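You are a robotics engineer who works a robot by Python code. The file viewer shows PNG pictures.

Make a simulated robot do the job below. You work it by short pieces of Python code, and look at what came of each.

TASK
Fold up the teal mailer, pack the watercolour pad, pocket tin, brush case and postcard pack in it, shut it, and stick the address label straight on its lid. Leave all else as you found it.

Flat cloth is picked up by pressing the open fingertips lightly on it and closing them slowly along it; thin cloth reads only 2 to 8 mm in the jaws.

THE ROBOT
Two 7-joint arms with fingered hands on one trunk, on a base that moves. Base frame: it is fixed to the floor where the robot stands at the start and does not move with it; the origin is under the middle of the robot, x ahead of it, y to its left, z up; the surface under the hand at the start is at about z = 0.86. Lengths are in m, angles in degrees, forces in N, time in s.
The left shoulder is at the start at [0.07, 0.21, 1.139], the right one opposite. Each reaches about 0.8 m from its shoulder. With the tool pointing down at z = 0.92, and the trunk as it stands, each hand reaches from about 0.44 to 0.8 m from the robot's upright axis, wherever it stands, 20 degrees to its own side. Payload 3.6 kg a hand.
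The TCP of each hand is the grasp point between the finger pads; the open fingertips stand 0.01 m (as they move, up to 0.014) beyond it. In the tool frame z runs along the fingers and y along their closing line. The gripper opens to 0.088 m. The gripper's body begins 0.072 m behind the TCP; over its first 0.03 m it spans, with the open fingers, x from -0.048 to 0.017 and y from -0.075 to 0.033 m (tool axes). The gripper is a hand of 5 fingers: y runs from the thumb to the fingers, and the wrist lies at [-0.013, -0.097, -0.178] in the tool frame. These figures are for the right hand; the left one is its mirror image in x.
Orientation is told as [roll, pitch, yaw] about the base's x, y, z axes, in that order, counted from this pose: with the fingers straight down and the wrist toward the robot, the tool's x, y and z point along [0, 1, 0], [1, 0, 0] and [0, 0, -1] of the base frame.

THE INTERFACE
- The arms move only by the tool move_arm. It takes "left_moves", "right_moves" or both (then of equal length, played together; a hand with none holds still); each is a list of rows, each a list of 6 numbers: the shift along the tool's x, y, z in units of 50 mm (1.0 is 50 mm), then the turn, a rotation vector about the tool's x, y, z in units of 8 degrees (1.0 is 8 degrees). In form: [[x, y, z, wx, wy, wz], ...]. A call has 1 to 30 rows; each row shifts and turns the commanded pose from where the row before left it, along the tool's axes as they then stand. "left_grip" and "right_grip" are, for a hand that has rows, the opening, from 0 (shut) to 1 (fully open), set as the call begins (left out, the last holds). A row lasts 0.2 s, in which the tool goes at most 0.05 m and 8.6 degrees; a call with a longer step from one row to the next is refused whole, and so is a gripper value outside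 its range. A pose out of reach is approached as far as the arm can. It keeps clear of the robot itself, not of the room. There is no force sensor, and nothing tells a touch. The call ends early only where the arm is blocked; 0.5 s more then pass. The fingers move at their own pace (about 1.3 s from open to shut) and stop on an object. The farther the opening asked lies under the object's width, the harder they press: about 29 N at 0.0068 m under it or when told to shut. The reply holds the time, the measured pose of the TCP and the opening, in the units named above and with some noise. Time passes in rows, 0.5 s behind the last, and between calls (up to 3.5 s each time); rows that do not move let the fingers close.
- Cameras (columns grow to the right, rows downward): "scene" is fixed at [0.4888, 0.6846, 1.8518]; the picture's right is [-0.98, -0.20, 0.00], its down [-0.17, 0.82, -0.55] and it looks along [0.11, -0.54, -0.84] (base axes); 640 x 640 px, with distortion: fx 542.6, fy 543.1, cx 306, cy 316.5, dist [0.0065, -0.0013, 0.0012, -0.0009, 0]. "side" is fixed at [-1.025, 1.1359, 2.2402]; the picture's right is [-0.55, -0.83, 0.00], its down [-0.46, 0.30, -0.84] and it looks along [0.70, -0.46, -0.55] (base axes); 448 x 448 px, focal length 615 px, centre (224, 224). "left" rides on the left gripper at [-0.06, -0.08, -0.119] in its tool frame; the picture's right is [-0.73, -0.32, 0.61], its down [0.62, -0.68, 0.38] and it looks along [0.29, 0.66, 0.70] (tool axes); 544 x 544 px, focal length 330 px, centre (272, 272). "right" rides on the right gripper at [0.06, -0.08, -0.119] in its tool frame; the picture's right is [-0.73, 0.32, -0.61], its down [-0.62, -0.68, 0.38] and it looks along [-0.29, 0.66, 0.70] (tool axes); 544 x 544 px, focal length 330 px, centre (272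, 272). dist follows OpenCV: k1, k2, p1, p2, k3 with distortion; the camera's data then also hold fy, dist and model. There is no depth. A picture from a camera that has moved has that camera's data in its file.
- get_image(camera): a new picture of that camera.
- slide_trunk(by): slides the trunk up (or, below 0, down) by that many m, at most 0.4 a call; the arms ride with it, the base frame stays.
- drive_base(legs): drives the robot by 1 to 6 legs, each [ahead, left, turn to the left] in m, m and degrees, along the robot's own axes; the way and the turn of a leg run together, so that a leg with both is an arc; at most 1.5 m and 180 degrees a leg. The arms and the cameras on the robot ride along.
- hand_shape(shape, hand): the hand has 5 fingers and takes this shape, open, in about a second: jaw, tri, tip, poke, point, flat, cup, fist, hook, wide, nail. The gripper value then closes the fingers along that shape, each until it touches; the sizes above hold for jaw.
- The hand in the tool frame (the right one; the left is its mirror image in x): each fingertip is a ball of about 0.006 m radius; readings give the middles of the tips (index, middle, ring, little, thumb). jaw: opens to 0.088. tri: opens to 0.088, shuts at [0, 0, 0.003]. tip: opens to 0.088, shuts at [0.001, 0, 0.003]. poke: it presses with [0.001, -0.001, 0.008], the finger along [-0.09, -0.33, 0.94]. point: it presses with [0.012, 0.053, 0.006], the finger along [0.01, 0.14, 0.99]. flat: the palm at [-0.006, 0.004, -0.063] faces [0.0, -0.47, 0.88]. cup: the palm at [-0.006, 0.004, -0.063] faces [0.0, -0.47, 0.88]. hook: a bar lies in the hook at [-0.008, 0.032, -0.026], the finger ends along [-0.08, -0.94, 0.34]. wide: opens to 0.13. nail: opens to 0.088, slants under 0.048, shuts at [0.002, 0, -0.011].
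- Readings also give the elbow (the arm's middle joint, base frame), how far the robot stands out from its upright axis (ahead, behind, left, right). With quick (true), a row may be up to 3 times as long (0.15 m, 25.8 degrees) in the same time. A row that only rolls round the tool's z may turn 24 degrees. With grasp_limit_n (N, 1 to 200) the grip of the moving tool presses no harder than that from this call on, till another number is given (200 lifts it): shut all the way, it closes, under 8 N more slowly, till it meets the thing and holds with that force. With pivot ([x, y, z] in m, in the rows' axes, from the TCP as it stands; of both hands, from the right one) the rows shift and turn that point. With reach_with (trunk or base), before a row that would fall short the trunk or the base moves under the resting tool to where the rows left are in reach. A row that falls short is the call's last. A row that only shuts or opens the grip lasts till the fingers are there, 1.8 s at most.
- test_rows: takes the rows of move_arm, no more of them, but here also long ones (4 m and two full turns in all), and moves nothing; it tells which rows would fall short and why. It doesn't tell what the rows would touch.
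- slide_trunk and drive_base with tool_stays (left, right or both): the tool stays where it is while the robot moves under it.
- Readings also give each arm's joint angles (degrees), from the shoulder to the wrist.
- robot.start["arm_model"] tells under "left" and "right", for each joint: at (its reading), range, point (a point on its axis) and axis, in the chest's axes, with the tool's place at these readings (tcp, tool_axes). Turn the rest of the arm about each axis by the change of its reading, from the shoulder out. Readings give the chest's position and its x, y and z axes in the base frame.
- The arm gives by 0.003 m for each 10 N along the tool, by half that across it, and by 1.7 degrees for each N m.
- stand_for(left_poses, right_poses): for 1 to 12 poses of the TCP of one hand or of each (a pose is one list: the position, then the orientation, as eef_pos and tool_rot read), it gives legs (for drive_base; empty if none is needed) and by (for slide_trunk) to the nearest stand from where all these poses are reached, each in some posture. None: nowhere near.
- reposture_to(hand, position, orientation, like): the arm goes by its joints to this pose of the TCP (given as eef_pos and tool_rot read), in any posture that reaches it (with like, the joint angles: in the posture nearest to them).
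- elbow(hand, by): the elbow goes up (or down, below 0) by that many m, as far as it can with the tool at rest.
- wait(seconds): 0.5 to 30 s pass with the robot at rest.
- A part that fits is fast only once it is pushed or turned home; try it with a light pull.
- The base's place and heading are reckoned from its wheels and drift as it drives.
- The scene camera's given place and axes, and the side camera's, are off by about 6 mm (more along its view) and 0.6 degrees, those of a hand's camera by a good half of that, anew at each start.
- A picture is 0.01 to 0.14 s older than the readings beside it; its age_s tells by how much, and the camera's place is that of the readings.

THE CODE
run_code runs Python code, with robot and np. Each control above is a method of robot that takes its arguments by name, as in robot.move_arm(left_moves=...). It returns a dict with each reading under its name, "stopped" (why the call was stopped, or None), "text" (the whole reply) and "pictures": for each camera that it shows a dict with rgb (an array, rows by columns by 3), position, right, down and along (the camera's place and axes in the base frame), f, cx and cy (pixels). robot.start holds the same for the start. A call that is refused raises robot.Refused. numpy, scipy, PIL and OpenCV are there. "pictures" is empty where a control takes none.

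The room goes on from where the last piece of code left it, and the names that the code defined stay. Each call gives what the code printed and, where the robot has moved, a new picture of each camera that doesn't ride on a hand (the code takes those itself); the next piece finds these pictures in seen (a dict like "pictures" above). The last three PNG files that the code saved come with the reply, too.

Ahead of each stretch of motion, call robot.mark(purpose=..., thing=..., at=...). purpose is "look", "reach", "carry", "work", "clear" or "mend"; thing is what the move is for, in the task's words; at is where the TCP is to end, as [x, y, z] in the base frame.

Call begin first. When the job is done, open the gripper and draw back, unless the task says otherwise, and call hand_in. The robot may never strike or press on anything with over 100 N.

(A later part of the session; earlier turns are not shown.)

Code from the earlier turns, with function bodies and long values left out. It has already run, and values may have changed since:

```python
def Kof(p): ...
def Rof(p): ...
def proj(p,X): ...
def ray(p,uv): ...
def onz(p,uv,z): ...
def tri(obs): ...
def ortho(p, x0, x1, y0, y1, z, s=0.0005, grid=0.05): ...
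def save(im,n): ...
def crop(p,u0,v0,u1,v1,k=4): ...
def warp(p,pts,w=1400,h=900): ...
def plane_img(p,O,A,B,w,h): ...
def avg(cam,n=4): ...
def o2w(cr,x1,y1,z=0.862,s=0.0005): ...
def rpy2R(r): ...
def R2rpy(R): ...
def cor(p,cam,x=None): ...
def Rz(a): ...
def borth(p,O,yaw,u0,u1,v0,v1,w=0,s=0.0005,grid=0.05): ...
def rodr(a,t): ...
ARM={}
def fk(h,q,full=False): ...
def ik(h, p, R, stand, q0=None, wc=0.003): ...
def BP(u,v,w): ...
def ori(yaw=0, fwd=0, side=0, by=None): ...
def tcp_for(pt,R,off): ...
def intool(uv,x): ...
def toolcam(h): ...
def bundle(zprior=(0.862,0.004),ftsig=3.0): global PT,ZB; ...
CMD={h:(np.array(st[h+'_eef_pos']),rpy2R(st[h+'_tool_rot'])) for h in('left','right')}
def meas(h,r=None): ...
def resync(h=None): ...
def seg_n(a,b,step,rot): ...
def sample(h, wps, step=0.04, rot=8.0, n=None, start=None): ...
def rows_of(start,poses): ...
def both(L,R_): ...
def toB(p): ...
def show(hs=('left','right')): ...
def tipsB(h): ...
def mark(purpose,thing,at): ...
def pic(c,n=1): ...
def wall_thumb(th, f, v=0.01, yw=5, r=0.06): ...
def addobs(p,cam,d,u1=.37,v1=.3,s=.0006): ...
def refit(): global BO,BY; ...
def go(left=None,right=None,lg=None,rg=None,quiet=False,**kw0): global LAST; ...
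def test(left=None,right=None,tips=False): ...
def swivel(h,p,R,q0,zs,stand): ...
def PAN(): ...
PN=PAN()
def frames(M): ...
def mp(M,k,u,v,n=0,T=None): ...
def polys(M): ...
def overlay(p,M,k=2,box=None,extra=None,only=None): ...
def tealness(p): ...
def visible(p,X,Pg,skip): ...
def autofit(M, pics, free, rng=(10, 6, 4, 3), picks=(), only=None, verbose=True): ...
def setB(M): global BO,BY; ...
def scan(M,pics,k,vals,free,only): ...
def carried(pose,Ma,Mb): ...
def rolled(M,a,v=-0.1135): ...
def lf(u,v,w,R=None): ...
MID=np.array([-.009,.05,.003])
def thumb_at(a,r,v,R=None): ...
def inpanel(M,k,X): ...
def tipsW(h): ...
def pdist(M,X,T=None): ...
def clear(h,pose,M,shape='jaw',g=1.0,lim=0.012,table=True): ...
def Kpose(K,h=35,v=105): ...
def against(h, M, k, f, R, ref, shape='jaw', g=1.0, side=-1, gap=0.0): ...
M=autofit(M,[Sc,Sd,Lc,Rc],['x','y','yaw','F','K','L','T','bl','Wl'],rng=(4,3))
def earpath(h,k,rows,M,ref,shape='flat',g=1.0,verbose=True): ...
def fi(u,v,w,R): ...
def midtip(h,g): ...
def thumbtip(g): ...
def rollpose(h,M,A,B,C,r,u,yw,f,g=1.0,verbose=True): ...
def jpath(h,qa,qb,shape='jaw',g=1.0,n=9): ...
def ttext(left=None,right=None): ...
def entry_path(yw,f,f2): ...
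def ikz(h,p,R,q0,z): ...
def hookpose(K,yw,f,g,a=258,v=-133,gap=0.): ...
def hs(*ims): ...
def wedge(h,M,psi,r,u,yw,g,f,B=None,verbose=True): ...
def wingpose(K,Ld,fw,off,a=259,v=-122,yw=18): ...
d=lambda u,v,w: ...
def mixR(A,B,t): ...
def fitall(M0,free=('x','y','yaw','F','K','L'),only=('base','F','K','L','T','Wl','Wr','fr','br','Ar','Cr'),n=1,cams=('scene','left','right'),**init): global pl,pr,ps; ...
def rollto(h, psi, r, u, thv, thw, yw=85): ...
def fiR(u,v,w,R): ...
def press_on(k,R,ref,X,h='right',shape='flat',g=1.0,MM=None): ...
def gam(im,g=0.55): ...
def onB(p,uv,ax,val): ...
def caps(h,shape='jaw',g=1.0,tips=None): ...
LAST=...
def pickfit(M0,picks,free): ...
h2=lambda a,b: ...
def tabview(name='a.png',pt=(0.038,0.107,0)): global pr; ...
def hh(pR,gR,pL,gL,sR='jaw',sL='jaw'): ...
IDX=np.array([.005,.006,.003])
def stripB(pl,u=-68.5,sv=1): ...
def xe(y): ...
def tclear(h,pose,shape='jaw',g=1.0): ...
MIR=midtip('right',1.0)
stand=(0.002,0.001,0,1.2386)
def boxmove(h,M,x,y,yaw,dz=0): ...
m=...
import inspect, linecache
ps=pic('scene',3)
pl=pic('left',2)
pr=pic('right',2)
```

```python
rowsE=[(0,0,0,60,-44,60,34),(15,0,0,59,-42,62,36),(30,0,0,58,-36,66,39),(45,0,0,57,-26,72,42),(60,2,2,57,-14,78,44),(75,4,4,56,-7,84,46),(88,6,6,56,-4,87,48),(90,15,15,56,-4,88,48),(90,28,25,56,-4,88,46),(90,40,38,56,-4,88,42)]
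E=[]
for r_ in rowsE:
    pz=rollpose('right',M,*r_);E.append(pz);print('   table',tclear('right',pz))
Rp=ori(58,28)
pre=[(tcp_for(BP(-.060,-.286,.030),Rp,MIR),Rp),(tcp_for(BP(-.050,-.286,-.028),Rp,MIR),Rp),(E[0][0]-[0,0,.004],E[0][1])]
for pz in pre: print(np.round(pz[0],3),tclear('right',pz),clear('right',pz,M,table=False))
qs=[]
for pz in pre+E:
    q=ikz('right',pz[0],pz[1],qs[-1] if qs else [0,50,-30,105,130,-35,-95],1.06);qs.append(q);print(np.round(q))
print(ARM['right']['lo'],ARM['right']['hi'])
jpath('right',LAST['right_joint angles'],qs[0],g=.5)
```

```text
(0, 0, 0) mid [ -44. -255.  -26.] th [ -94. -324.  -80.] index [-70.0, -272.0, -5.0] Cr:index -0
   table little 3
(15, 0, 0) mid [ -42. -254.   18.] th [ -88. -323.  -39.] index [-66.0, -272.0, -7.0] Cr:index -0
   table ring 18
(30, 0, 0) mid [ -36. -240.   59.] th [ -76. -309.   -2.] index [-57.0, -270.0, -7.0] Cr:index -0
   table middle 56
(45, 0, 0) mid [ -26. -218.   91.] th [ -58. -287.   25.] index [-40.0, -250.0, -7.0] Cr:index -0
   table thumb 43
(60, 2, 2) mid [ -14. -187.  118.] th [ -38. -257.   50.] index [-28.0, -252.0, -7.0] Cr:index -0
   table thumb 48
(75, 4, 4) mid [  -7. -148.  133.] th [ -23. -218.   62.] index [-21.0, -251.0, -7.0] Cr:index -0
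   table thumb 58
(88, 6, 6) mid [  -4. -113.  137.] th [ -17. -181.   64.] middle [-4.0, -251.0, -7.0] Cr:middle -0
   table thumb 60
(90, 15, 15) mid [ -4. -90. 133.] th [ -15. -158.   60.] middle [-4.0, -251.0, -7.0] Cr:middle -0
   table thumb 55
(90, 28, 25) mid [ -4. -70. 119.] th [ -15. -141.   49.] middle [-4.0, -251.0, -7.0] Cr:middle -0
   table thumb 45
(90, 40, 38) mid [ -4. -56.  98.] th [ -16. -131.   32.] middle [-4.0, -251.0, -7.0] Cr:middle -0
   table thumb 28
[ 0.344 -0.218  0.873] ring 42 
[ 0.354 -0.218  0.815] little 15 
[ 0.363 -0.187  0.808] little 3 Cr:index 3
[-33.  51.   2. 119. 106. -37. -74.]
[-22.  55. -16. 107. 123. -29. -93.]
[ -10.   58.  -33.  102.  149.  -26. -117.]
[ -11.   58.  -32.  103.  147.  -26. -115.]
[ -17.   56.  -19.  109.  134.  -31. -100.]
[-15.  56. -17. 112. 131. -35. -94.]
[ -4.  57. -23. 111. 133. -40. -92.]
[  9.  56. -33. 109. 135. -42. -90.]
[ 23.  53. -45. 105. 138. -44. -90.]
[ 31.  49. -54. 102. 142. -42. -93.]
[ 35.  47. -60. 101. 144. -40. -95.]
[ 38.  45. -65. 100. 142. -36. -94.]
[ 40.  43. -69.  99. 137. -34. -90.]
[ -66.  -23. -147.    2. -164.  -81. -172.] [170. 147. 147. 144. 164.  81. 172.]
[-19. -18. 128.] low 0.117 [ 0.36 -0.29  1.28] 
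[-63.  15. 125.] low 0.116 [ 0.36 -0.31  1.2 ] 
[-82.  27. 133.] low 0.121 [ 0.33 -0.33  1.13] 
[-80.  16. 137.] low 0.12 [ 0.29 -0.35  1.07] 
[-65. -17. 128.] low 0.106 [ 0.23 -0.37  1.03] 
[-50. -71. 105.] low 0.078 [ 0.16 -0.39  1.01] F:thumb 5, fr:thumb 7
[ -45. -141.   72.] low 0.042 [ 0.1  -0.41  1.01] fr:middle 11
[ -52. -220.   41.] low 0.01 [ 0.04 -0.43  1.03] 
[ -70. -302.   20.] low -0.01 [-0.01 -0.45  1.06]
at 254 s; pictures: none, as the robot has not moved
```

```python
ks=[k for k in linecache.cache if k.startswith('code')]
ks=sorted(ks,key=lambda s:int(s[4:]))
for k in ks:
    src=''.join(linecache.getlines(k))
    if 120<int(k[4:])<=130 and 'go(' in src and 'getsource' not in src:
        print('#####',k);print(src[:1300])
Rp=ori(58,28)
P0=(tcp_for(BP(-.062,-.286,.075),Rp,MIR),Rp)
q0=ikz('right',P0[0],P0[1],[0,50,-30,105,130,-35,-95],1.09);print(np.round(q0))
jpath('right',LAST['right_joint angles'],q0,g=.5)
```

```text
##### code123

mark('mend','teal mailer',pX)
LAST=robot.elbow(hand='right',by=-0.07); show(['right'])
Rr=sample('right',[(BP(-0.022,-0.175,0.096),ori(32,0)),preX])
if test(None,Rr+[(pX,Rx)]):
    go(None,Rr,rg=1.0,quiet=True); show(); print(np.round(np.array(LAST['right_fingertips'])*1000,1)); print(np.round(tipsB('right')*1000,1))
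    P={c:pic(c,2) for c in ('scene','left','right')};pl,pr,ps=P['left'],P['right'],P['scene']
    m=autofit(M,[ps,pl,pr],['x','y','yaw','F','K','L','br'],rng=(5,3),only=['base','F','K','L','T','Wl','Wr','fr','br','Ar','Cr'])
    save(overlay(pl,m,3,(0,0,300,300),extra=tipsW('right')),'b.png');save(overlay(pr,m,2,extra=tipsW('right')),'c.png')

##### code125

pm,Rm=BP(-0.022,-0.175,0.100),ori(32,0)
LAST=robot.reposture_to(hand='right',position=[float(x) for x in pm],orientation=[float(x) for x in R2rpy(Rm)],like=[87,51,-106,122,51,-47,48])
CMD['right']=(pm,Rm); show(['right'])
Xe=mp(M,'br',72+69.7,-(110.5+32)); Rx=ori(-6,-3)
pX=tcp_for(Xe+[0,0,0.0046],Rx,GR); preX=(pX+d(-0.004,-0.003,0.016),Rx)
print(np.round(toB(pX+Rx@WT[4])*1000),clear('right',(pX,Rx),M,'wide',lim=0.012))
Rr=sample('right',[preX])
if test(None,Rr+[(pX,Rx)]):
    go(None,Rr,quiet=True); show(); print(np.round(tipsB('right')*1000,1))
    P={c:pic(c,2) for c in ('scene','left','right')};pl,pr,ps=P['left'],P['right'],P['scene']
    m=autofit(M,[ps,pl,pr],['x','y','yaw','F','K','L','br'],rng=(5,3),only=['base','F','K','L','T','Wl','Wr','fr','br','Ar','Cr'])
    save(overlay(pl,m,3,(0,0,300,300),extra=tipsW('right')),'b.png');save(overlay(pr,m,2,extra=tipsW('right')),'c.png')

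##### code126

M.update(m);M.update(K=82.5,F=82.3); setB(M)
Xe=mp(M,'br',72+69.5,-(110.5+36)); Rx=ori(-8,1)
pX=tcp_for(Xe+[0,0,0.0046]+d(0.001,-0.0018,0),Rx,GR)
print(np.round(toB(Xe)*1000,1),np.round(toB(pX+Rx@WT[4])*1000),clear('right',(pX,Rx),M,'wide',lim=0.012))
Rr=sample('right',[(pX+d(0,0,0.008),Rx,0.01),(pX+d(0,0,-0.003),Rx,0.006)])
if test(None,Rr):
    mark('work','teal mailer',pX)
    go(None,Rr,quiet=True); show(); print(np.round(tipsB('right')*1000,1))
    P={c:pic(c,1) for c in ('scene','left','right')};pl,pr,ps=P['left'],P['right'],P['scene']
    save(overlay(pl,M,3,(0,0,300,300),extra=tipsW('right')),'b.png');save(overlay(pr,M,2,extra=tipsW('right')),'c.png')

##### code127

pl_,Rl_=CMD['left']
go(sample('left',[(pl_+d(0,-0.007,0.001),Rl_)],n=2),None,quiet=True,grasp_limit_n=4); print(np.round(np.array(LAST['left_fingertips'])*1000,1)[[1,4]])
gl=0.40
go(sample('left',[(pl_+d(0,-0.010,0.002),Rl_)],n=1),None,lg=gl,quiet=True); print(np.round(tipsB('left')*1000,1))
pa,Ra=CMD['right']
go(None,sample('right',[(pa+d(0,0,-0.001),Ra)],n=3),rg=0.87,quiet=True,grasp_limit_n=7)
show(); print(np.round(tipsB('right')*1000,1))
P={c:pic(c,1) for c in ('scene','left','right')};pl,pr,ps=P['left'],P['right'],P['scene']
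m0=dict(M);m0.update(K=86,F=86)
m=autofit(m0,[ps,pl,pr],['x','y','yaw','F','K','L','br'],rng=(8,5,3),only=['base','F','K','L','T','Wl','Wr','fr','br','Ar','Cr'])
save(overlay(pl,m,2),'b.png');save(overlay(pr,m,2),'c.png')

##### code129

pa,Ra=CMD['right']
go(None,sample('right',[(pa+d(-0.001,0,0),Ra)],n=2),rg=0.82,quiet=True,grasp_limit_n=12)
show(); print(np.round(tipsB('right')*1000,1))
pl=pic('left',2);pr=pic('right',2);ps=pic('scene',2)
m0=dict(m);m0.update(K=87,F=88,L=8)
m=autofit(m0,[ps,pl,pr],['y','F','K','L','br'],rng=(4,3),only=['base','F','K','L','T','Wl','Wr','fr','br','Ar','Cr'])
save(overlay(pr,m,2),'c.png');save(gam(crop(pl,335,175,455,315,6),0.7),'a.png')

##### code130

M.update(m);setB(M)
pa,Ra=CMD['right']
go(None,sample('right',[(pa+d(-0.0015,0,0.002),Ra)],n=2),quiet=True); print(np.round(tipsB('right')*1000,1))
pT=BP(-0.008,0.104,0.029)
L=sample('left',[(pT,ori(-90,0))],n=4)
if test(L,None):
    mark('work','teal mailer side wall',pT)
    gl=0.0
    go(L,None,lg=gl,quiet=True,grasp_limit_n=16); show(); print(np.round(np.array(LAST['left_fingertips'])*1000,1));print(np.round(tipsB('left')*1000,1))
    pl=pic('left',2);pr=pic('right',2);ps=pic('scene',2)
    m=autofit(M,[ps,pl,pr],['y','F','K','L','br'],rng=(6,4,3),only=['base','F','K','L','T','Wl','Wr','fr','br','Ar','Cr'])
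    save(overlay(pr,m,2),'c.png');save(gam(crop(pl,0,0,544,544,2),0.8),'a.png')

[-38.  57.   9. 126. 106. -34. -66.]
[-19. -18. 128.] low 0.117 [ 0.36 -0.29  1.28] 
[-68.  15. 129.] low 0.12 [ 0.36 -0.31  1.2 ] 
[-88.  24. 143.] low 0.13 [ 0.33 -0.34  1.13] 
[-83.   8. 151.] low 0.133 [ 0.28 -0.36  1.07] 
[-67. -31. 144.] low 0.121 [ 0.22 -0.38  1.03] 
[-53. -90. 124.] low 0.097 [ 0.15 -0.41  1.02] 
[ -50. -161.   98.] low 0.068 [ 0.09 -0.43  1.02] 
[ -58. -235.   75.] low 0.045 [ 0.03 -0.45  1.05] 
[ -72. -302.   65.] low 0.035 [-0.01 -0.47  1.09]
at 254 s; pictures: none, as the robot has not moved
```

```python
mark('reach','teal mailer side wall',P0[0])
LAST=robot.reposture_to(hand='right',position=[float(x) for x in P0[0]],orientation=[float(x) for x in R2rpy(P0[1])],like=[-30,55,0,122,108,-36,-72])
CMD['right']=P0; show(); print(LAST['right_elbow'])
pl=pic('left',2);pr=pic('right',2);ps=pic('scene',2)
m=autofit(M,[ps,pl,pr],['x','y','yaw','F','K','L','br','fr','Ar','Cr'],rng=(5,3),only=['base','F','K','L','Wl','Wr','fr','br','Ar','Br','Cr'])
save(overlay(pr,m,2),'c.png')
# left ear-hold plan
gl=0.5
Re=ori(-90,0)
def Lp(u,v,w,R=None,g=None):
    R=Re if R is None else R
    return (tcp_for(BP(u/1e3,v/1e3,w/1e3),R,midtip('left',gl if g is None else g)),R)
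for v,w in [(-146,100),(-146,60),(-146,25),(-130,20),(-115,15),(-107,8),(-107,5)]:
    pz=Lp(-7,v,w);print(v,w,clear('left',pz,m,'jaw',gl,table=False),hh(E[0],1,pz,gl))
```

```text
left B [ -1.2 110.4   9.8] err mm [ 1.5 -0.3  0.3] deg [-0.2  0.2  0.2] w 0.0058 q [45, 51, -60, 90, 100, -76, -82]
right B [ -93.6 -320.2   53.2] err mm [ 0.2 -0.3 -1. ] deg [ 0.   0.2 -0.3] w 0.0434 q [-38, 56, 10, 127, 105, -34, -65]
t 259.0 chest [0.0023, -0.0, 1.2379] stopped None
[-0.0101, -0.4681, 1.0907]
{'x': np.float64(0.4379), 'y': np.float64(0.0995), 'yaw': np.float64(-5.9), 'F': np.float64(87.0), 'K': np.float64(87.9), 'L': np.float64(13.6), 'br': np.float64(64.1), 'fr': np.float64(80.9), 'Ar': np.float64(0.2), 'Cr': np.float64(-0.5)} n {'base': 48, 'F': 130, 'K': 19, 'L': 15, 'Wl': 9, 'fr': 10, 'Cr': 35, 'br': 23, 'Ar': 10} med 0.36
-146 100 L:palm 0, T:wrist -15, Wr:palm 2 index-index 155
-146 60 L:wrist 2, T:wrist -7, Wr:palm 10, br:middle 0 index-index 128
-146 25 L:wrist 1, T:wrist 1, br:middle -1 index-index 109
-130 20 L:wrist 3, T:wrist 3, br:littleP -9, fr:indexP 1 index-index 121
-115 15 base:middle 9, L:wrist 5, T:wrist 6, br:littleP 5, fr:indexP -5, Ar:middle 9 index-index 134
-107 8 base:middle 2, L:wrist 7, T:wrist 9, fr:indexP 2, Ar:middle 4 index-index 139
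-107 5 base:middle -1, L:wrist 8, T:wrist 10, fr:indexP 2, Ar:index 2 index-index 139
at 259 s; pictures: scene, side, c.png
```

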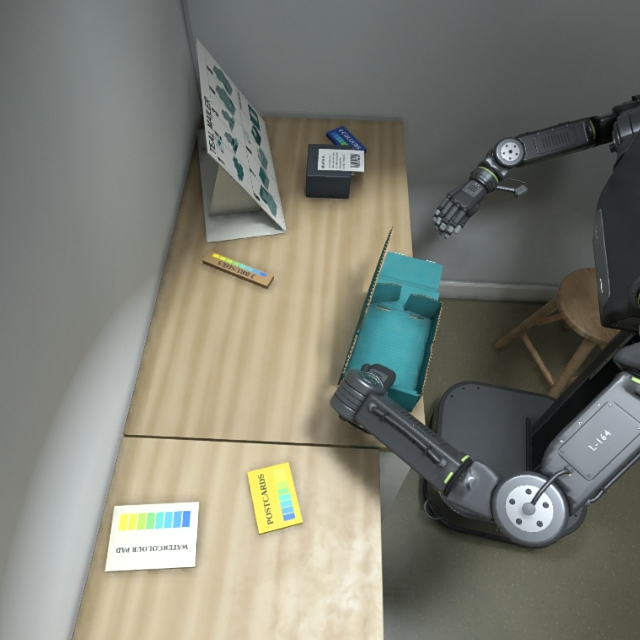

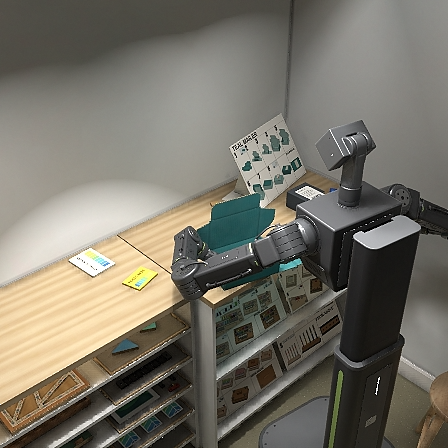

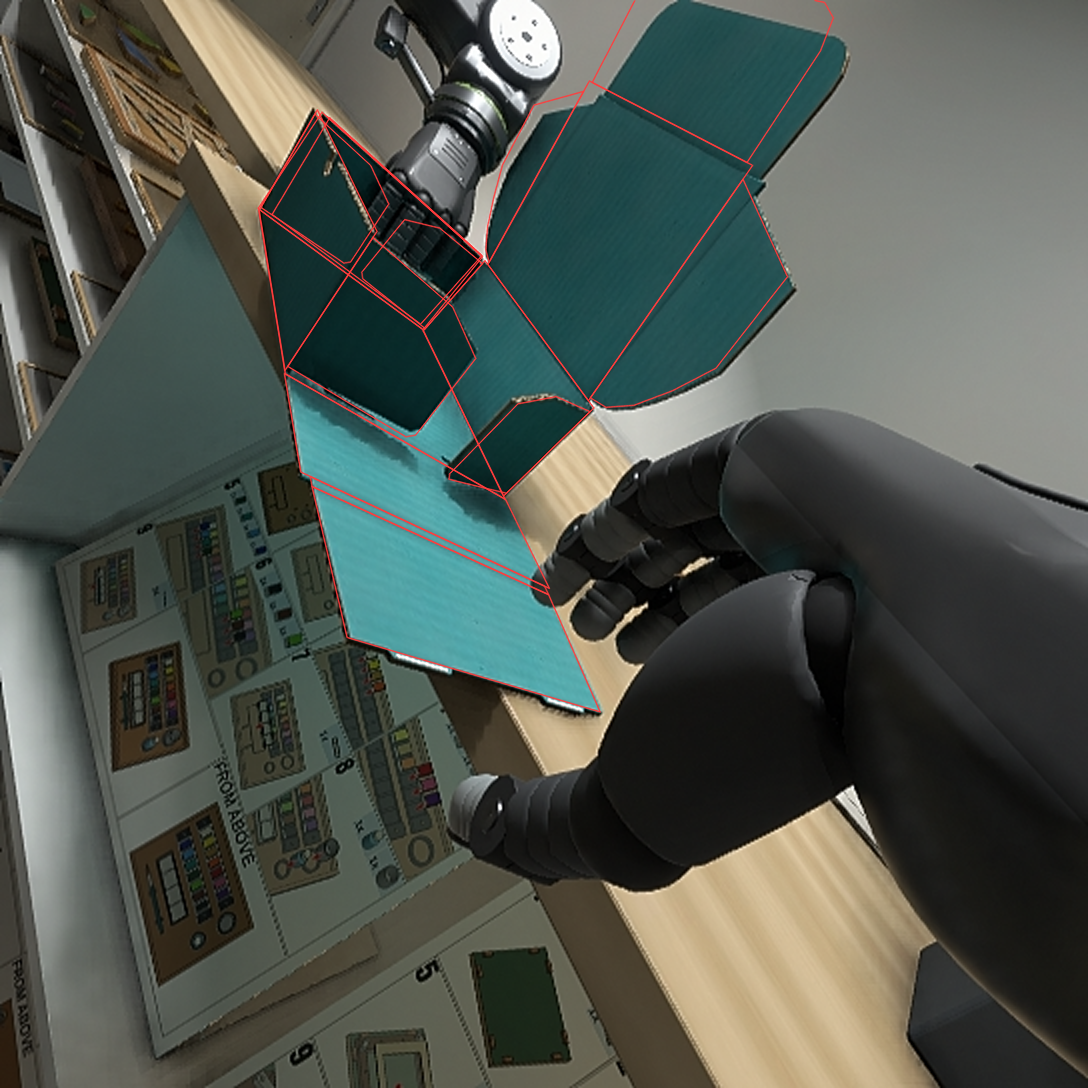

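```python
m0=dict(m);m0.update(L=8,K=87,F=87,br=70,fr=72)
picks=[(pr,'L',(287,102.5),h2(600,97)),(pr,'Wr',(256,-168.5),h2(795,288)),(pr,'Cr',(-65,-268),h2(349,637)),(pr,'Cr',(65,-268),h2(599,711)),(pr,'F',(-147,110.5),h2(316,111))]
m0=pickfit(m0,picks,['x','y','yaw','L'])
m=autofit(m0,[ps,pl,pr],['x','y','yaw','F','K','L','T','br','fr','Ar','Cr'],rng=(5,3),picks=picks[2:],only=['base','F','K','L','T','Wl','Wr','fr','br','Ar','Br','Cr'])
save(overlay(pr,m,2),'c.png');save(overlay(pl,m,2),'b.png');save(overlay(ps,m,4,(320,210,470,420)),'a.png')
```

```text
{'x': 0.4387, 'y': 0.1002, 'yaw': -5.8982, 'L': 9.9134} [ 0.7 -1.8  1.4 -0.  -0.2 -0.6  0.6 -0.4  0.9 -0.5]
{'x': np.float64(0.4378), 'y': np.float64(0.0994), 'yaw': np.float64(-5.9), 'F': np.float64(87.0), 'K': np.float64(89.0), 'L': np.float64(6.7), 'T': np.float64(3.3), 'br': np.float64(63.5), 'fr': np.float64(82.1), 'Ar': np.float64(0.1), 'Cr': np.float64(-0.0)} n {'base': 47, 'F': 134, 'K': 15, 'L': 5, 'Wl': 9, 'fr': 11, 'Cr': 35, 'Wr': 1, 'br': 22, 'T': 6, 'Ar': 10} med 0.4
at 259 s; pictures: c.png, b.png, a.png
```

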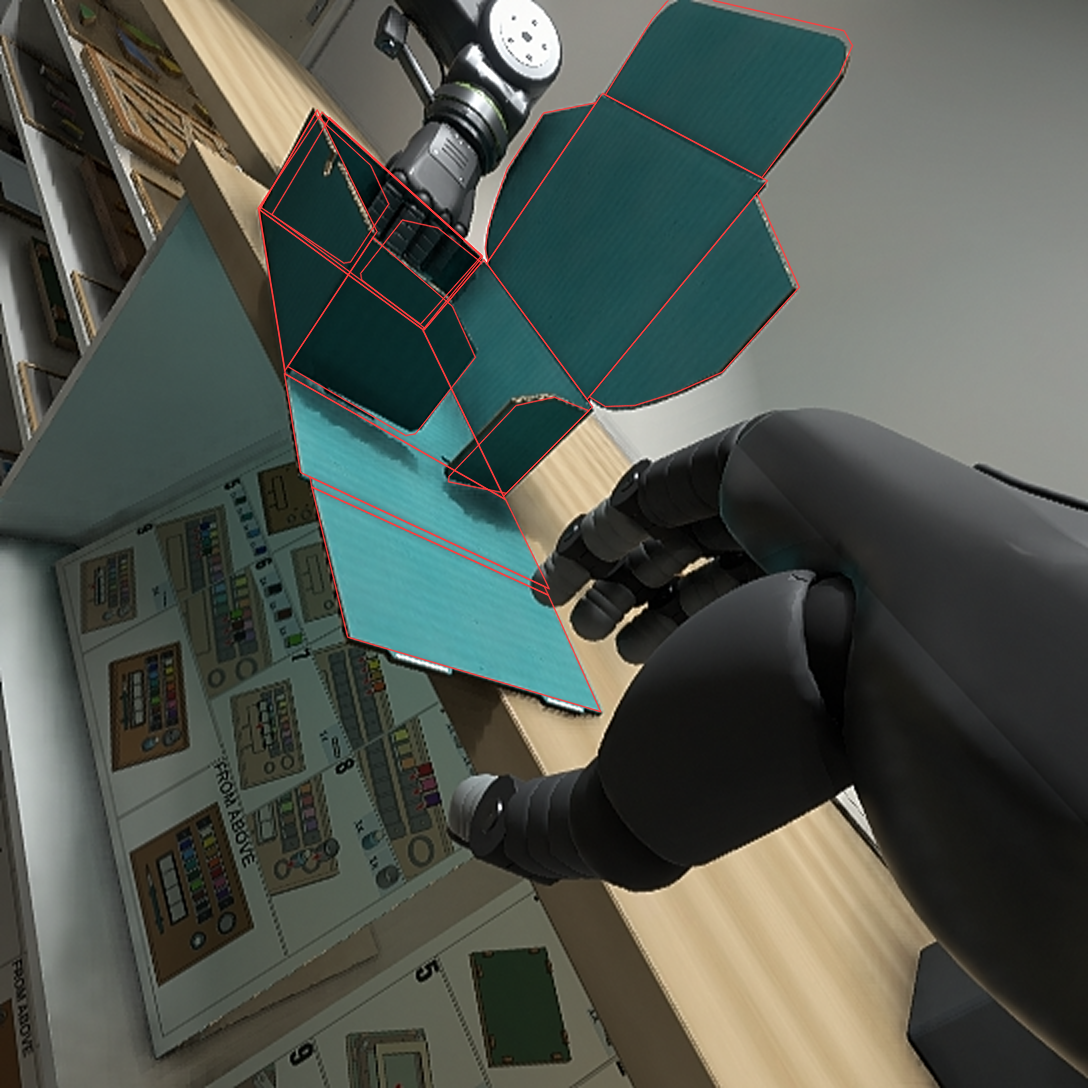

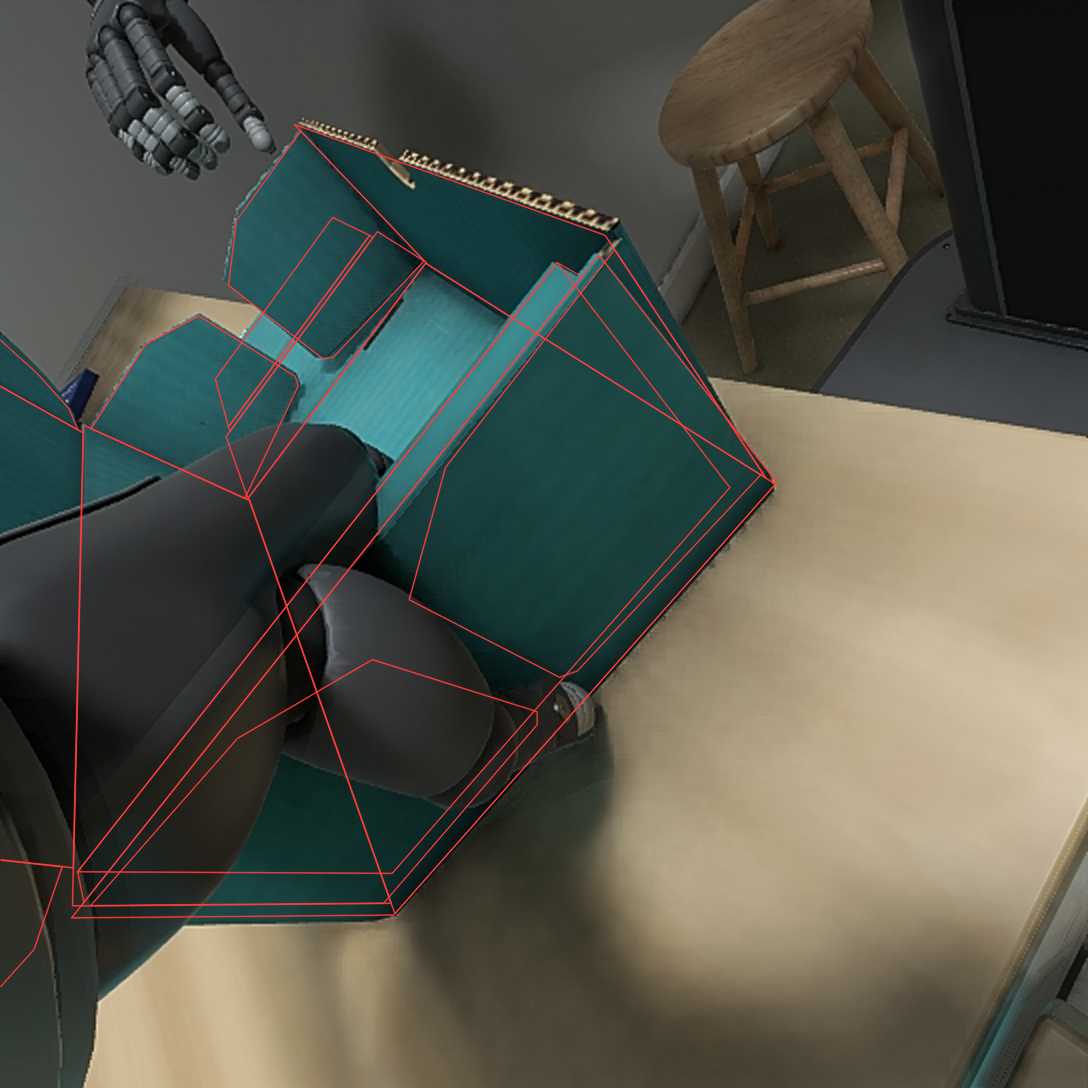

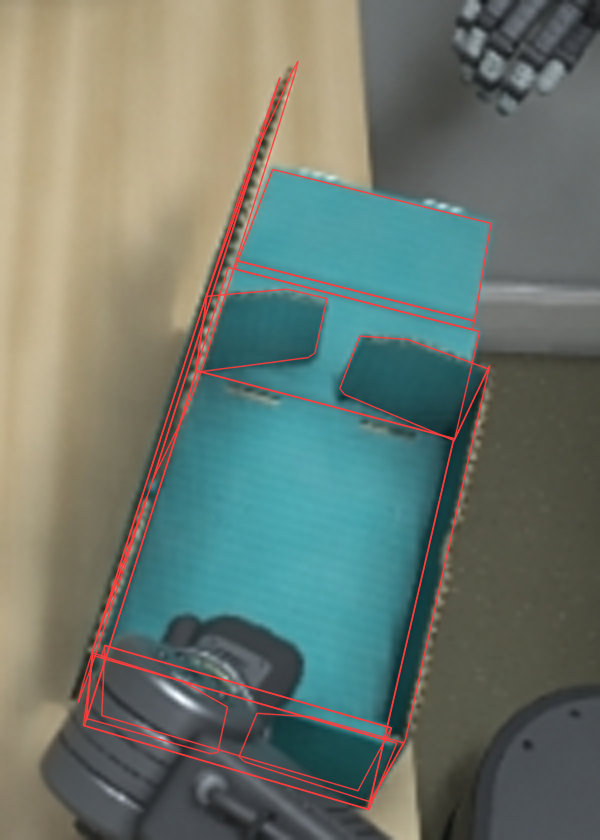

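```python
M.update(m);M.update(Ar=0,Cr=0);setB(M);show()
rowsE=[(0,0,0,60,-34,62,34),(15,0,0,59,-32,64,36),(30,0,0,58,-28,68,39),(45,0,0,57,-21,73,42),(58,2,2,56,-14,78,45),(66,3,3,55,-10,81,47)]
E=[]
for r_ in rowsE:
    pz=rollpose('right',M,*r_);E.append(pz);print('   table',tclear('right',pz))
Rp=ori(60,30)
pre=[(tcp_for(BP(-.046,-.292,.020),Rp,MIR),Rp),(tcp_for(BP(-.040,-.288,-.028),Rp,MIR),Rp),(E[0][0]-[0,0,.004],E[0][1])]
for pz in pre: print(np.round(pz[0],3),tclear('right',pz),clear('right',pz,M,table=False))
Re=ori(-90,8)
def Lth(u,v,w,g,R=None):
    R=Re if R is None else R
    return (tcp_for(BP(u/1e3,v/1e3,w/1e3),R,thumbtip(g)),R)
for u,v,w,g in [(-24,-60,90,1),(-12,-63,60,1),(-9,-63,30,1),(-9,-63,6,1)]:
    pz=Lth(u,v,w,g);print(u,v,w,g,np.round(toB(pz[0]+pz[1]@midtip('left',g))*1000),clear('left',pz,M,'jaw',g,lim=.02,table=False))
for e in (100,105,110,115):
    m1=dict(M);m1.update(br=e,fr=e,Ar=66)
    pz=Lth(-9,-63,6,0.38);print(e,np.round(toB(pz[0]+pz[1]@midtip('left',.38))*1000),clear('left',pz,m1,'jaw',.38,lim=.012,table=False),hh(E[-1],1,pz,.38))
pl_,Rl_=CMD['left']
W=[(pl_+d(0,0,0.002),Rl_,0.001),(pl_+d(-0.006,0,0.05),Rl_,0.03),(BP(-0.024,0.095,0.098),ori(-96,3)),Lth(-24,-55,88,1),Lth(-12,-63,55,1),Lth(-9,-63,14,1)+(0.025,)]
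L=sample('left',W)
for pz in L: print(np.round(toB(pz[0])*1000),clear('left',pz,M,'jaw',1,lim=.012,table=False))
print(test(L+[Lth(-9,-63,3,0.38)],sample('right',pre[:2],n=len(L))+E))
```

```text
left B [ -3.3 110.6   9.8] err mm [ 1.6 -0.2  0.3] deg [-0.2  0.2  0.2] w 0.0058 q [45, 51, -60, 90, 100, -76, -82]
right B [ -62.7 -325.7   53.2] err mm [ 0.2 -0.3 -1. ] deg [ 0.   0.2 -0.3] w 0.0434 q [-38, 56, 10, 127, 105, -34, -65]
t 259.0 chest [0.0023, -0.0, 1.2379] stopped None
(0, 0, 0) mid [ -34. -255.  -28.] th [ -81. -325.  -82.] index [-60.0, -273.0, -7.0] Cr:index -0
   table little 19
(15, 0, 0) mid [ -32. -254.   18.] th [ -76. -324.  -39.] index [-55.0, -273.0, -6.0] Cr:index -0
   table ring 28
(30, 0, 0) mid [ -28. -240.   59.] th [ -66. -310.   -2.] index [-49.0, -271.0, -7.0] Cr:index -0
   table ring 60
(45, 0, 0) mid [ -21. -218.   91.] th [ -52. -288.   25.] index [-35.0, -250.0, -7.0] Cr:index -0
   table thumb 62
(58, 2, 2) mid [ -14. -190.  114.] th [ -38. -259.   45.] index [-28.0, -251.0, -7.0] Cr:index -0
   table thumb 56
(66, 3, 3) mid [ -10. -171.  124.] th [ -30. -238.   52.] index [-24.0, -250.0, -7.0] Cr:index -0
   table thumb 55
[ 0.328 -0.217  0.861] ring 49 
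[ 0.335 -0.214  0.813] little 34 
[ 0.346 -0.182  0.806] little 19 Cr:indexP 2
-24 -60 90 1 [ -15. -159.  102.] 
-12 -63 60 1 [  -3. -162.   72.] L:wrist 19, T:wrist 14
-9 -63 30 1 [  -0. -162.   42.] L:wrist 15, T:wrist 16, br:ring 6, fr:indexP 18
-9 -63 6 1 [  -0. -162.   18.] base:thumb -0, L:wrist 18, br:ringP -8, fr:indexP 2, Ar:middle 12
100 [   0. -109.   12.] base:thumb -0, br:littleP -9, fr:indexP -9, Ar:middle 2 middle-palm 71
105 [   0. -109.   12.] base:thumb -0, br:littleP -9, fr:indexP -4, Ar:middle 2 middle-palm 71
110 [   0. -109.   12.] base:thumb -0, br:littleP -8, fr:indexP -0, Ar:middle 2 middle-palm 71
115 [   0. -109.   12.] base:thumb -0, br:littleP -5, fr:indexP 4, Ar:middle 2 middle-palm 71
[ -5. 111.  10.] base:middle 1, Wl:wrist 3, bl:littleP 9, fl:indexP 7, Al:palm 2, Bl:indexP -3, Cl:indexP -3
[ -5. 111.  11.] base:middle 2, Wl:wrist 3, bl:littleP 10, fl:indexP 8, Al:palm 3, Bl:indexP -2, Cl:indexP -2
[ -8. 111.  36.] Wl:wrist 5
[-13. 109.  65.] 
[-24.  95.  98.] 
[-24.  57.  98.] Bl:thumb 10, Cl:thumb 10
[-24.  20.  97.] 
[-24. -18.  97.] 
[-24. -56.  96.] 
[-24. -93.  96.] 
[ -15. -110.   72.] 
[ -11. -112.   45.] br:ring 10
[  -9. -112.   22.] base:thumb 8, br:ringP -2, fr:indexP 7
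True
at 259 s; pictures: scene, side
```

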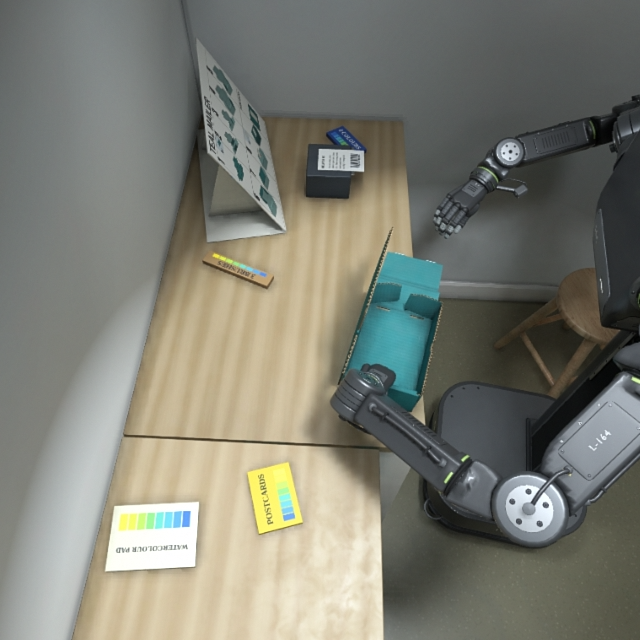

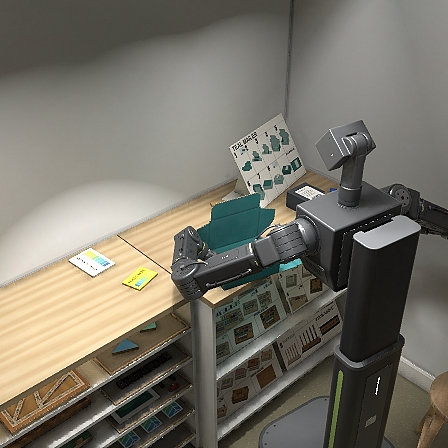

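```python
pl_,Rl_=CMD['left']
L=sample('left',[(pl_+d(0,0,0.002),Rl_,0.001),(pl_+d(-0.002,0,0.012),Rl_,0.01)])
mark('clear','teal mailer side wall',L[-1][0])
Rr=sample('right',[(CMD['right'][0]*.7+pre[0][0]*.3,mixR(CMD['right'][1],pre[0][1],.3))],n=len(L))
go(L,Rr,lg=1.0,rg=1.0,quiet=True,grasp_limit_n=200);show()
pl=pic('left',3);pr=pic('right',3);ps=pic('scene',2)
m=autofit(M,[ps,pl,pr],['x','y','yaw','F','K','L','T','br','fr'],rng=(6,4,3),only=['base','F','K','L','T','Wl','Wr','fr','br','Ar','Br','Cr'])
save(crop(pl,0,0,544,544,2),'a.png');save(overlay(pl,m,2),'b.png');save(overlay(pr,m,2),'c.png')
```

```text
left B [ -6.4 111.1  20.3] err mm [ 0.5  0.3 -1.2] deg [-0.1  0.1  0.1] w 0.0646 q [51, 54, -68, 92, 105, -73, -82]
right B [ -67.5 -325.6   37.5] err mm [-0.7  0.   0.3] deg [-0.4  0.4  0.1] w 0.0799 q [-38, 54, 8, 125, 105, -34, -69]
t 260.3 chest [0.0025, 0.0001, 1.2379] stopped None
{'x': np.float64(0.4298), 'y': np.float64(0.1008), 'yaw': np.float64(-9.7), 'F': np.float64(86.7), 'K': np.float64(89.0), 'L': np.float64(7.7), 'T': np.float64(1.1), 'br': np.float64(63.6), 'fr': np.float64(82.1)} n {'base': 72, 'F': 130, 'K': 25, 'L': 16, 'T': 20, 'Wl': 22, 'br': 27, 'fr': 10, 'Ar': 14, 'Cr': 41, 'Wr': 11, 'Br': 1} med 0.35
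at 262 s; pictures: scene, side, a.png, b.png, c.png
```

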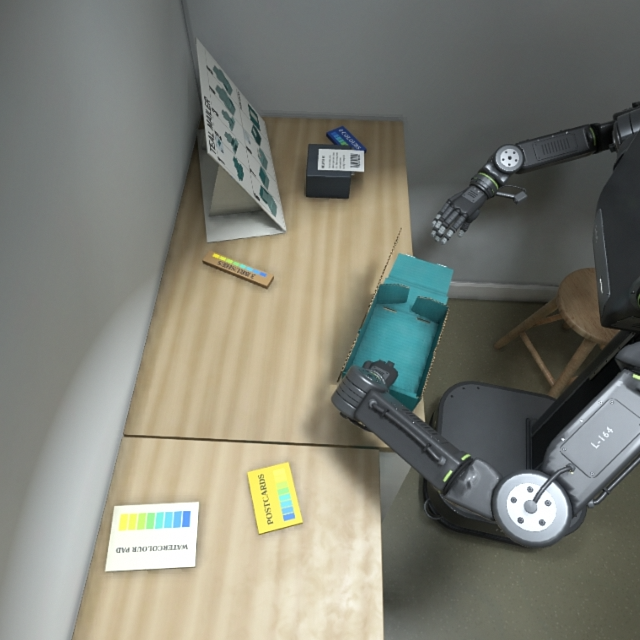

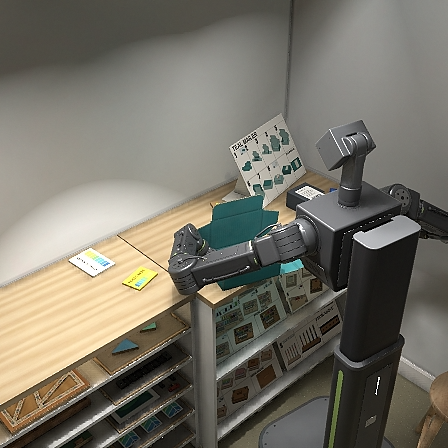

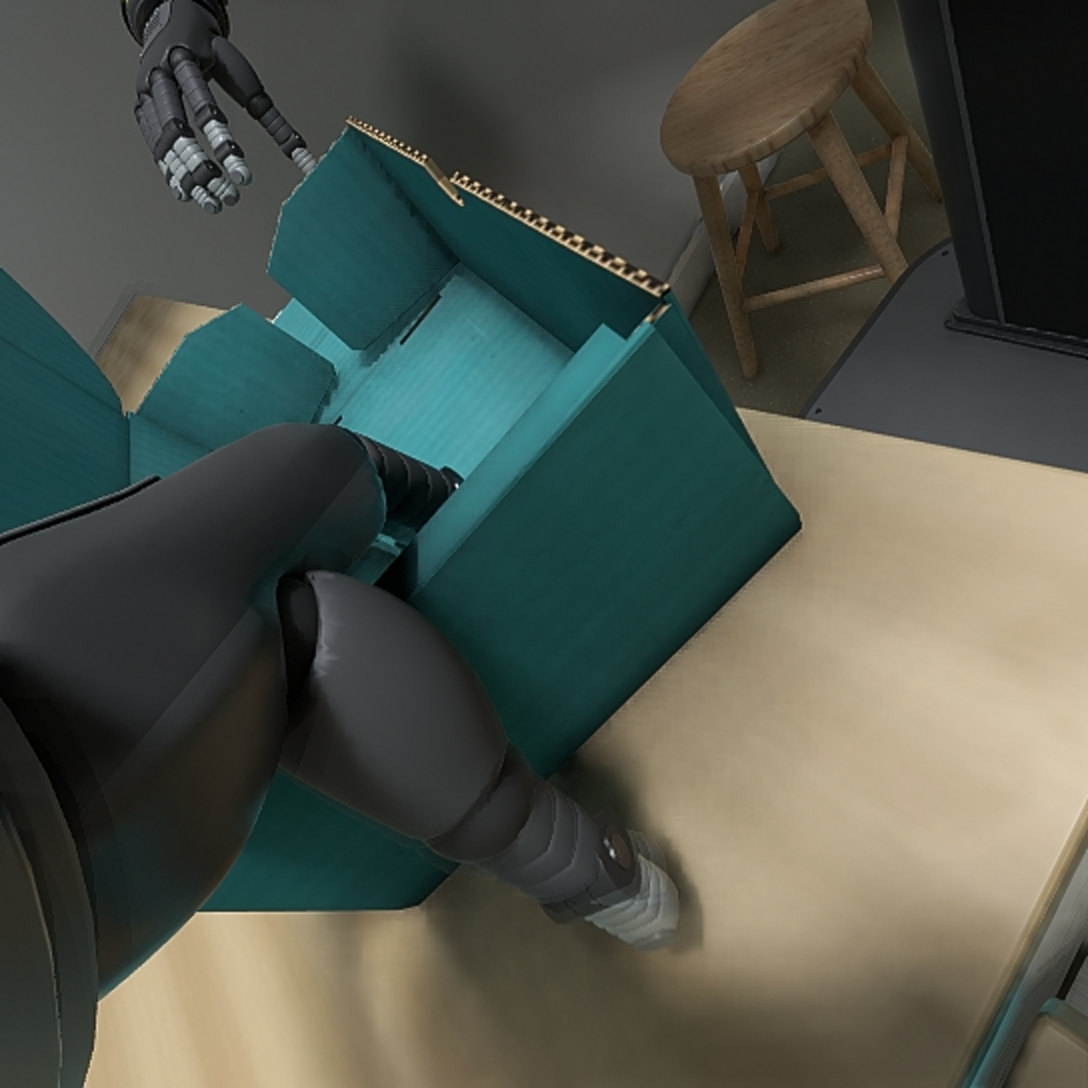

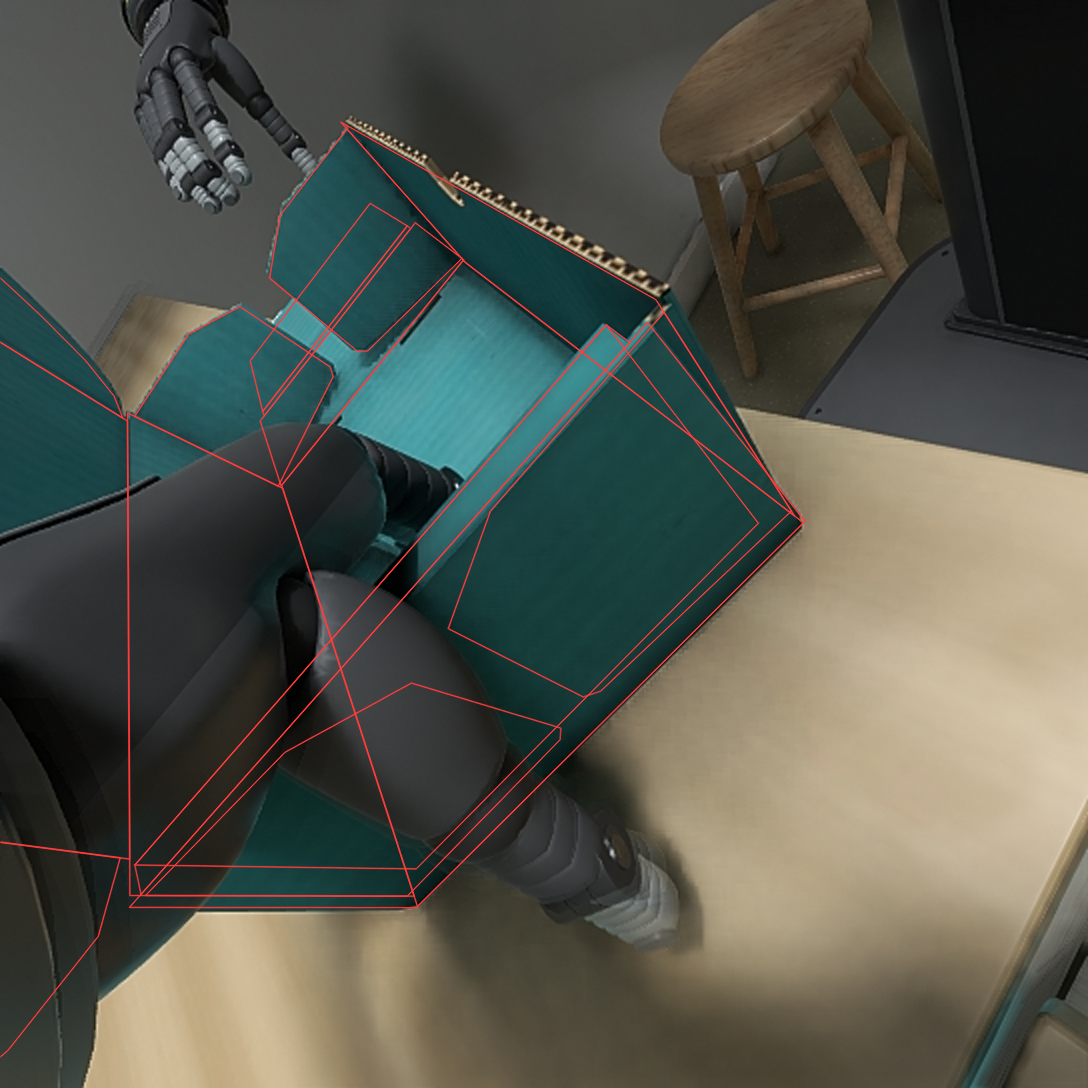

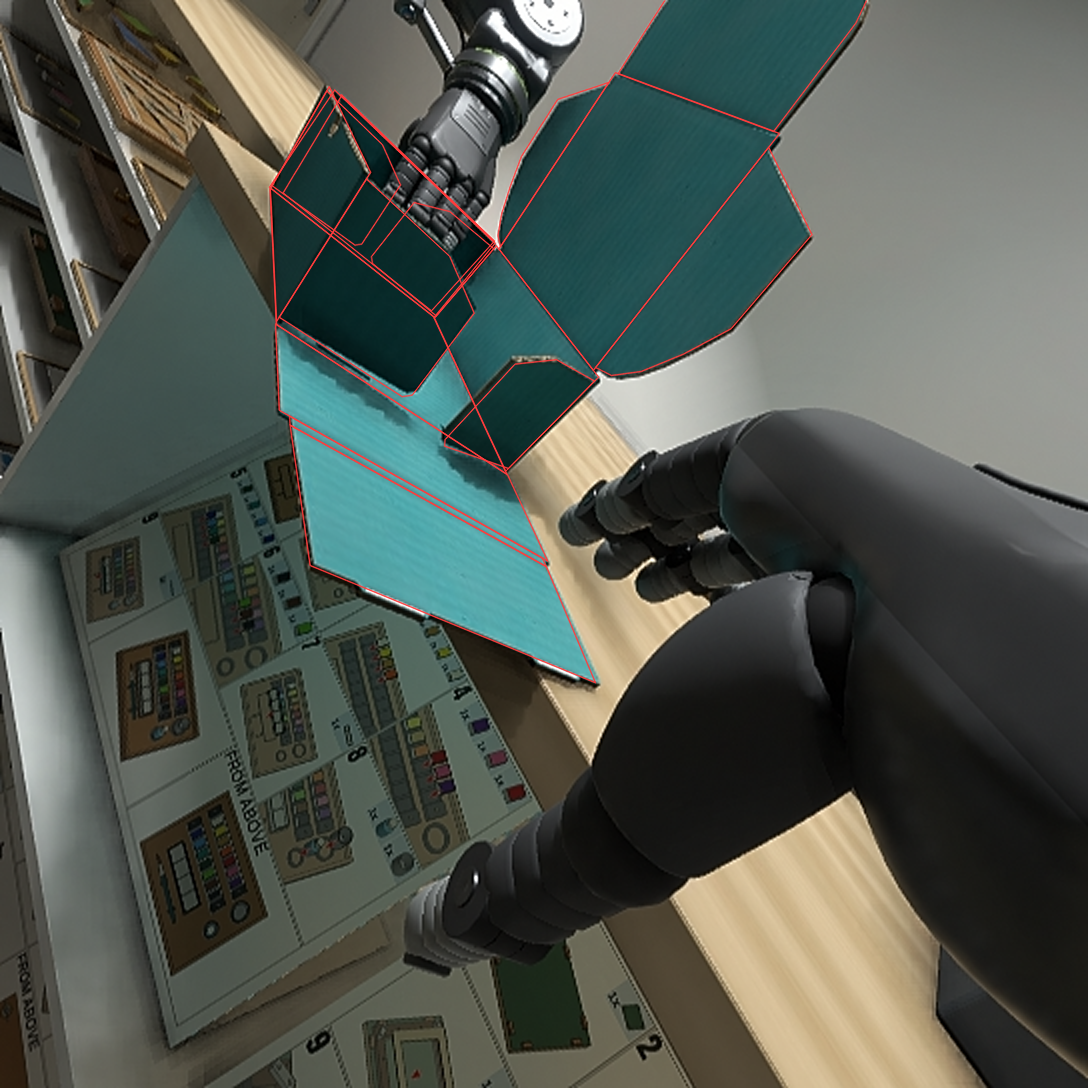

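```python
M.update(m);setB(M)
rowsE=[(0,0,0,60,-26,66,34),(15,0,0,59,-25,68,36),(30,0,0,58,-22,71,39),(45,0,0,57,-17,75,42),(58,2,2,56,-12,79,45),(66,3,3,55,-9,82,47)]
E=[]
for r_ in rowsE:
    pz=rollpose('right',M,*r_);E.append(pz);print('   table',tclear('right',pz))
Rp=ori(64,30)
pre=[(tcp_for(BP(-.036,-.293,.020),Rp,MIR),Rp),(tcp_for(BP(-.030,-.290,-.028),Rp,MIR),Rp),(E[0][0]-[0,0,.004],E[0][1])]
for pz in [CMD['right']]+pre: print(np.round(pz[0],3),tclear('right',pz),clear('right',pz,M,table=False,lim=.03))
Re=ori(-90,8)
for u,v,w,g in [(-24,-75,90,1),(-12,-78,60,1),(-9,-78,30,1),(-9,-78,6,1)]:
    pz=Lth(u,v,w,g);print(u,v,w,g,np.round(toB(pz[0]+pz[1]@midtip('left',g))*1000),clear('left',pz,M,'jaw',g,lim=.02,table=False))
for e in (95,100,105,110):
    m1=dict(M);m1.update(br=e,fr=e,Ar=66)
    pz=Lth(-9,-78,6,0.2);print(e,np.round(toB(pz[0]+pz[1]@midtip('left',.2))*1000),clear('left',pz,m1,'jaw',.2,lim=.012,table=False),hh(E[-1],1,pz,.2))
pl_,Rl_=CMD['left']
W=[(pl_+d(-0.006,0,0.04),Rl_,0.03),(BP(-0.024,0.095,0.098),ori(-94,3)),Lth(-24,-68,88,1),Lth(-12,-78,55,1),Lth(-9,-78,34,1)+(0.025,)]
L=sample('left',W)
for pz in L: print(np.round(toB(pz[0])*1000),clear('left',pz,M,'jaw',1,lim=.012,table=False))
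Rr=sample('right',pre[:2],n=len(L))
print(test(L+[Lth(-9,-78,3,0.2)],Rr+E))
```

```text
(0, 0, 0) mid [ -26. -255.  -26.] th [ -68. -328.  -80.] index [-50.0, -275.0, -5.0] Cr:index -0
   table little 35
(15, 0, 0) mid [ -25. -254.   19.] th [ -64. -327.  -38.] index [-45.0, -270.0, -8.0] Cr:index -0
   table ring 42
(30, 0, 0) mid [ -22. -240.   60.] th [ -56. -312.   -1.] index [-40.0, -266.0, -8.0] Cr:index -0
   table ring 66
(45, 0, 0) mid [ -17. -218.   91.] th [ -45. -288.   26.] index [-31.0, -251.0, -7.0] Cr:index -0
   table thumb 79
(58, 2, 2) mid [ -12. -190.  114.] th [ -35. -259.   45.] index [-26.0, -251.0, -7.0] Cr:index -0
   table thumb 71
(66, 3, 3) mid [  -9. -171.  124.] th [ -28. -238.   52.] index [-23.0, -250.0, -7.0] Cr:index -0
   table thumb 66
[ 0.338 -0.218  0.901] ring 68 
[ 0.312 -0.213  0.861] ring 63 Cr:index 22
[ 0.318 -0.211  0.813] little 50 Cr:index 24
[ 0.33  -0.177  0.808] little 35 Cr:index 3
-24 -75 90 1 [ -15. -174.  102.] T:wrist 20
-12 -78 60 1 [  -3. -177.   72.] L:wrist 16, T:wrist 12
-9 -78 30 1 [   0. -177.   42.] L:wrist 13, T:wrist 13, br:ring 19
-9 -78 6 1 [   0. -177.   18.] base:thumb -0, L:wrist 16, br:littleP 1, fr:indexP 12, Ar:middle 12, Br:middle 15, Cr:middle 19
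95 [  -0. -108.   10.] base:thumb -0, br:ringP -9, fr:indexP -8, Ar:middle 2 middle-palm 64
100 [  -0. -108.   10.] base:thumb -0, br:littleP -9, fr:indexP -5, Ar:middle 2 middle-palm 64
105 [  -0. -108.   10.] base:thumb -0, br:littleP -7, fr:indexP -0, Ar:middle 2 middle-palm 64
110 [  -0. -108.   10.] base:thumb -0, br:littleP -5, fr:thumb 3, Ar:middle 2 middle-palm 64
[-10. 110.  50.] Wl:wrist 11
[-18. 102.  81.] 
[-24.  77.  98.] 
[-24.  39.  97.] 
[-24.   1.  97.] 
[-24. -37.  97.] 
[-24. -74.  96.] 
[ -24. -112.   96.] 
[ -13. -126.   66.] 
[  -9. -127.   42.] 
True
at 264 s; pictures: scene, side
```

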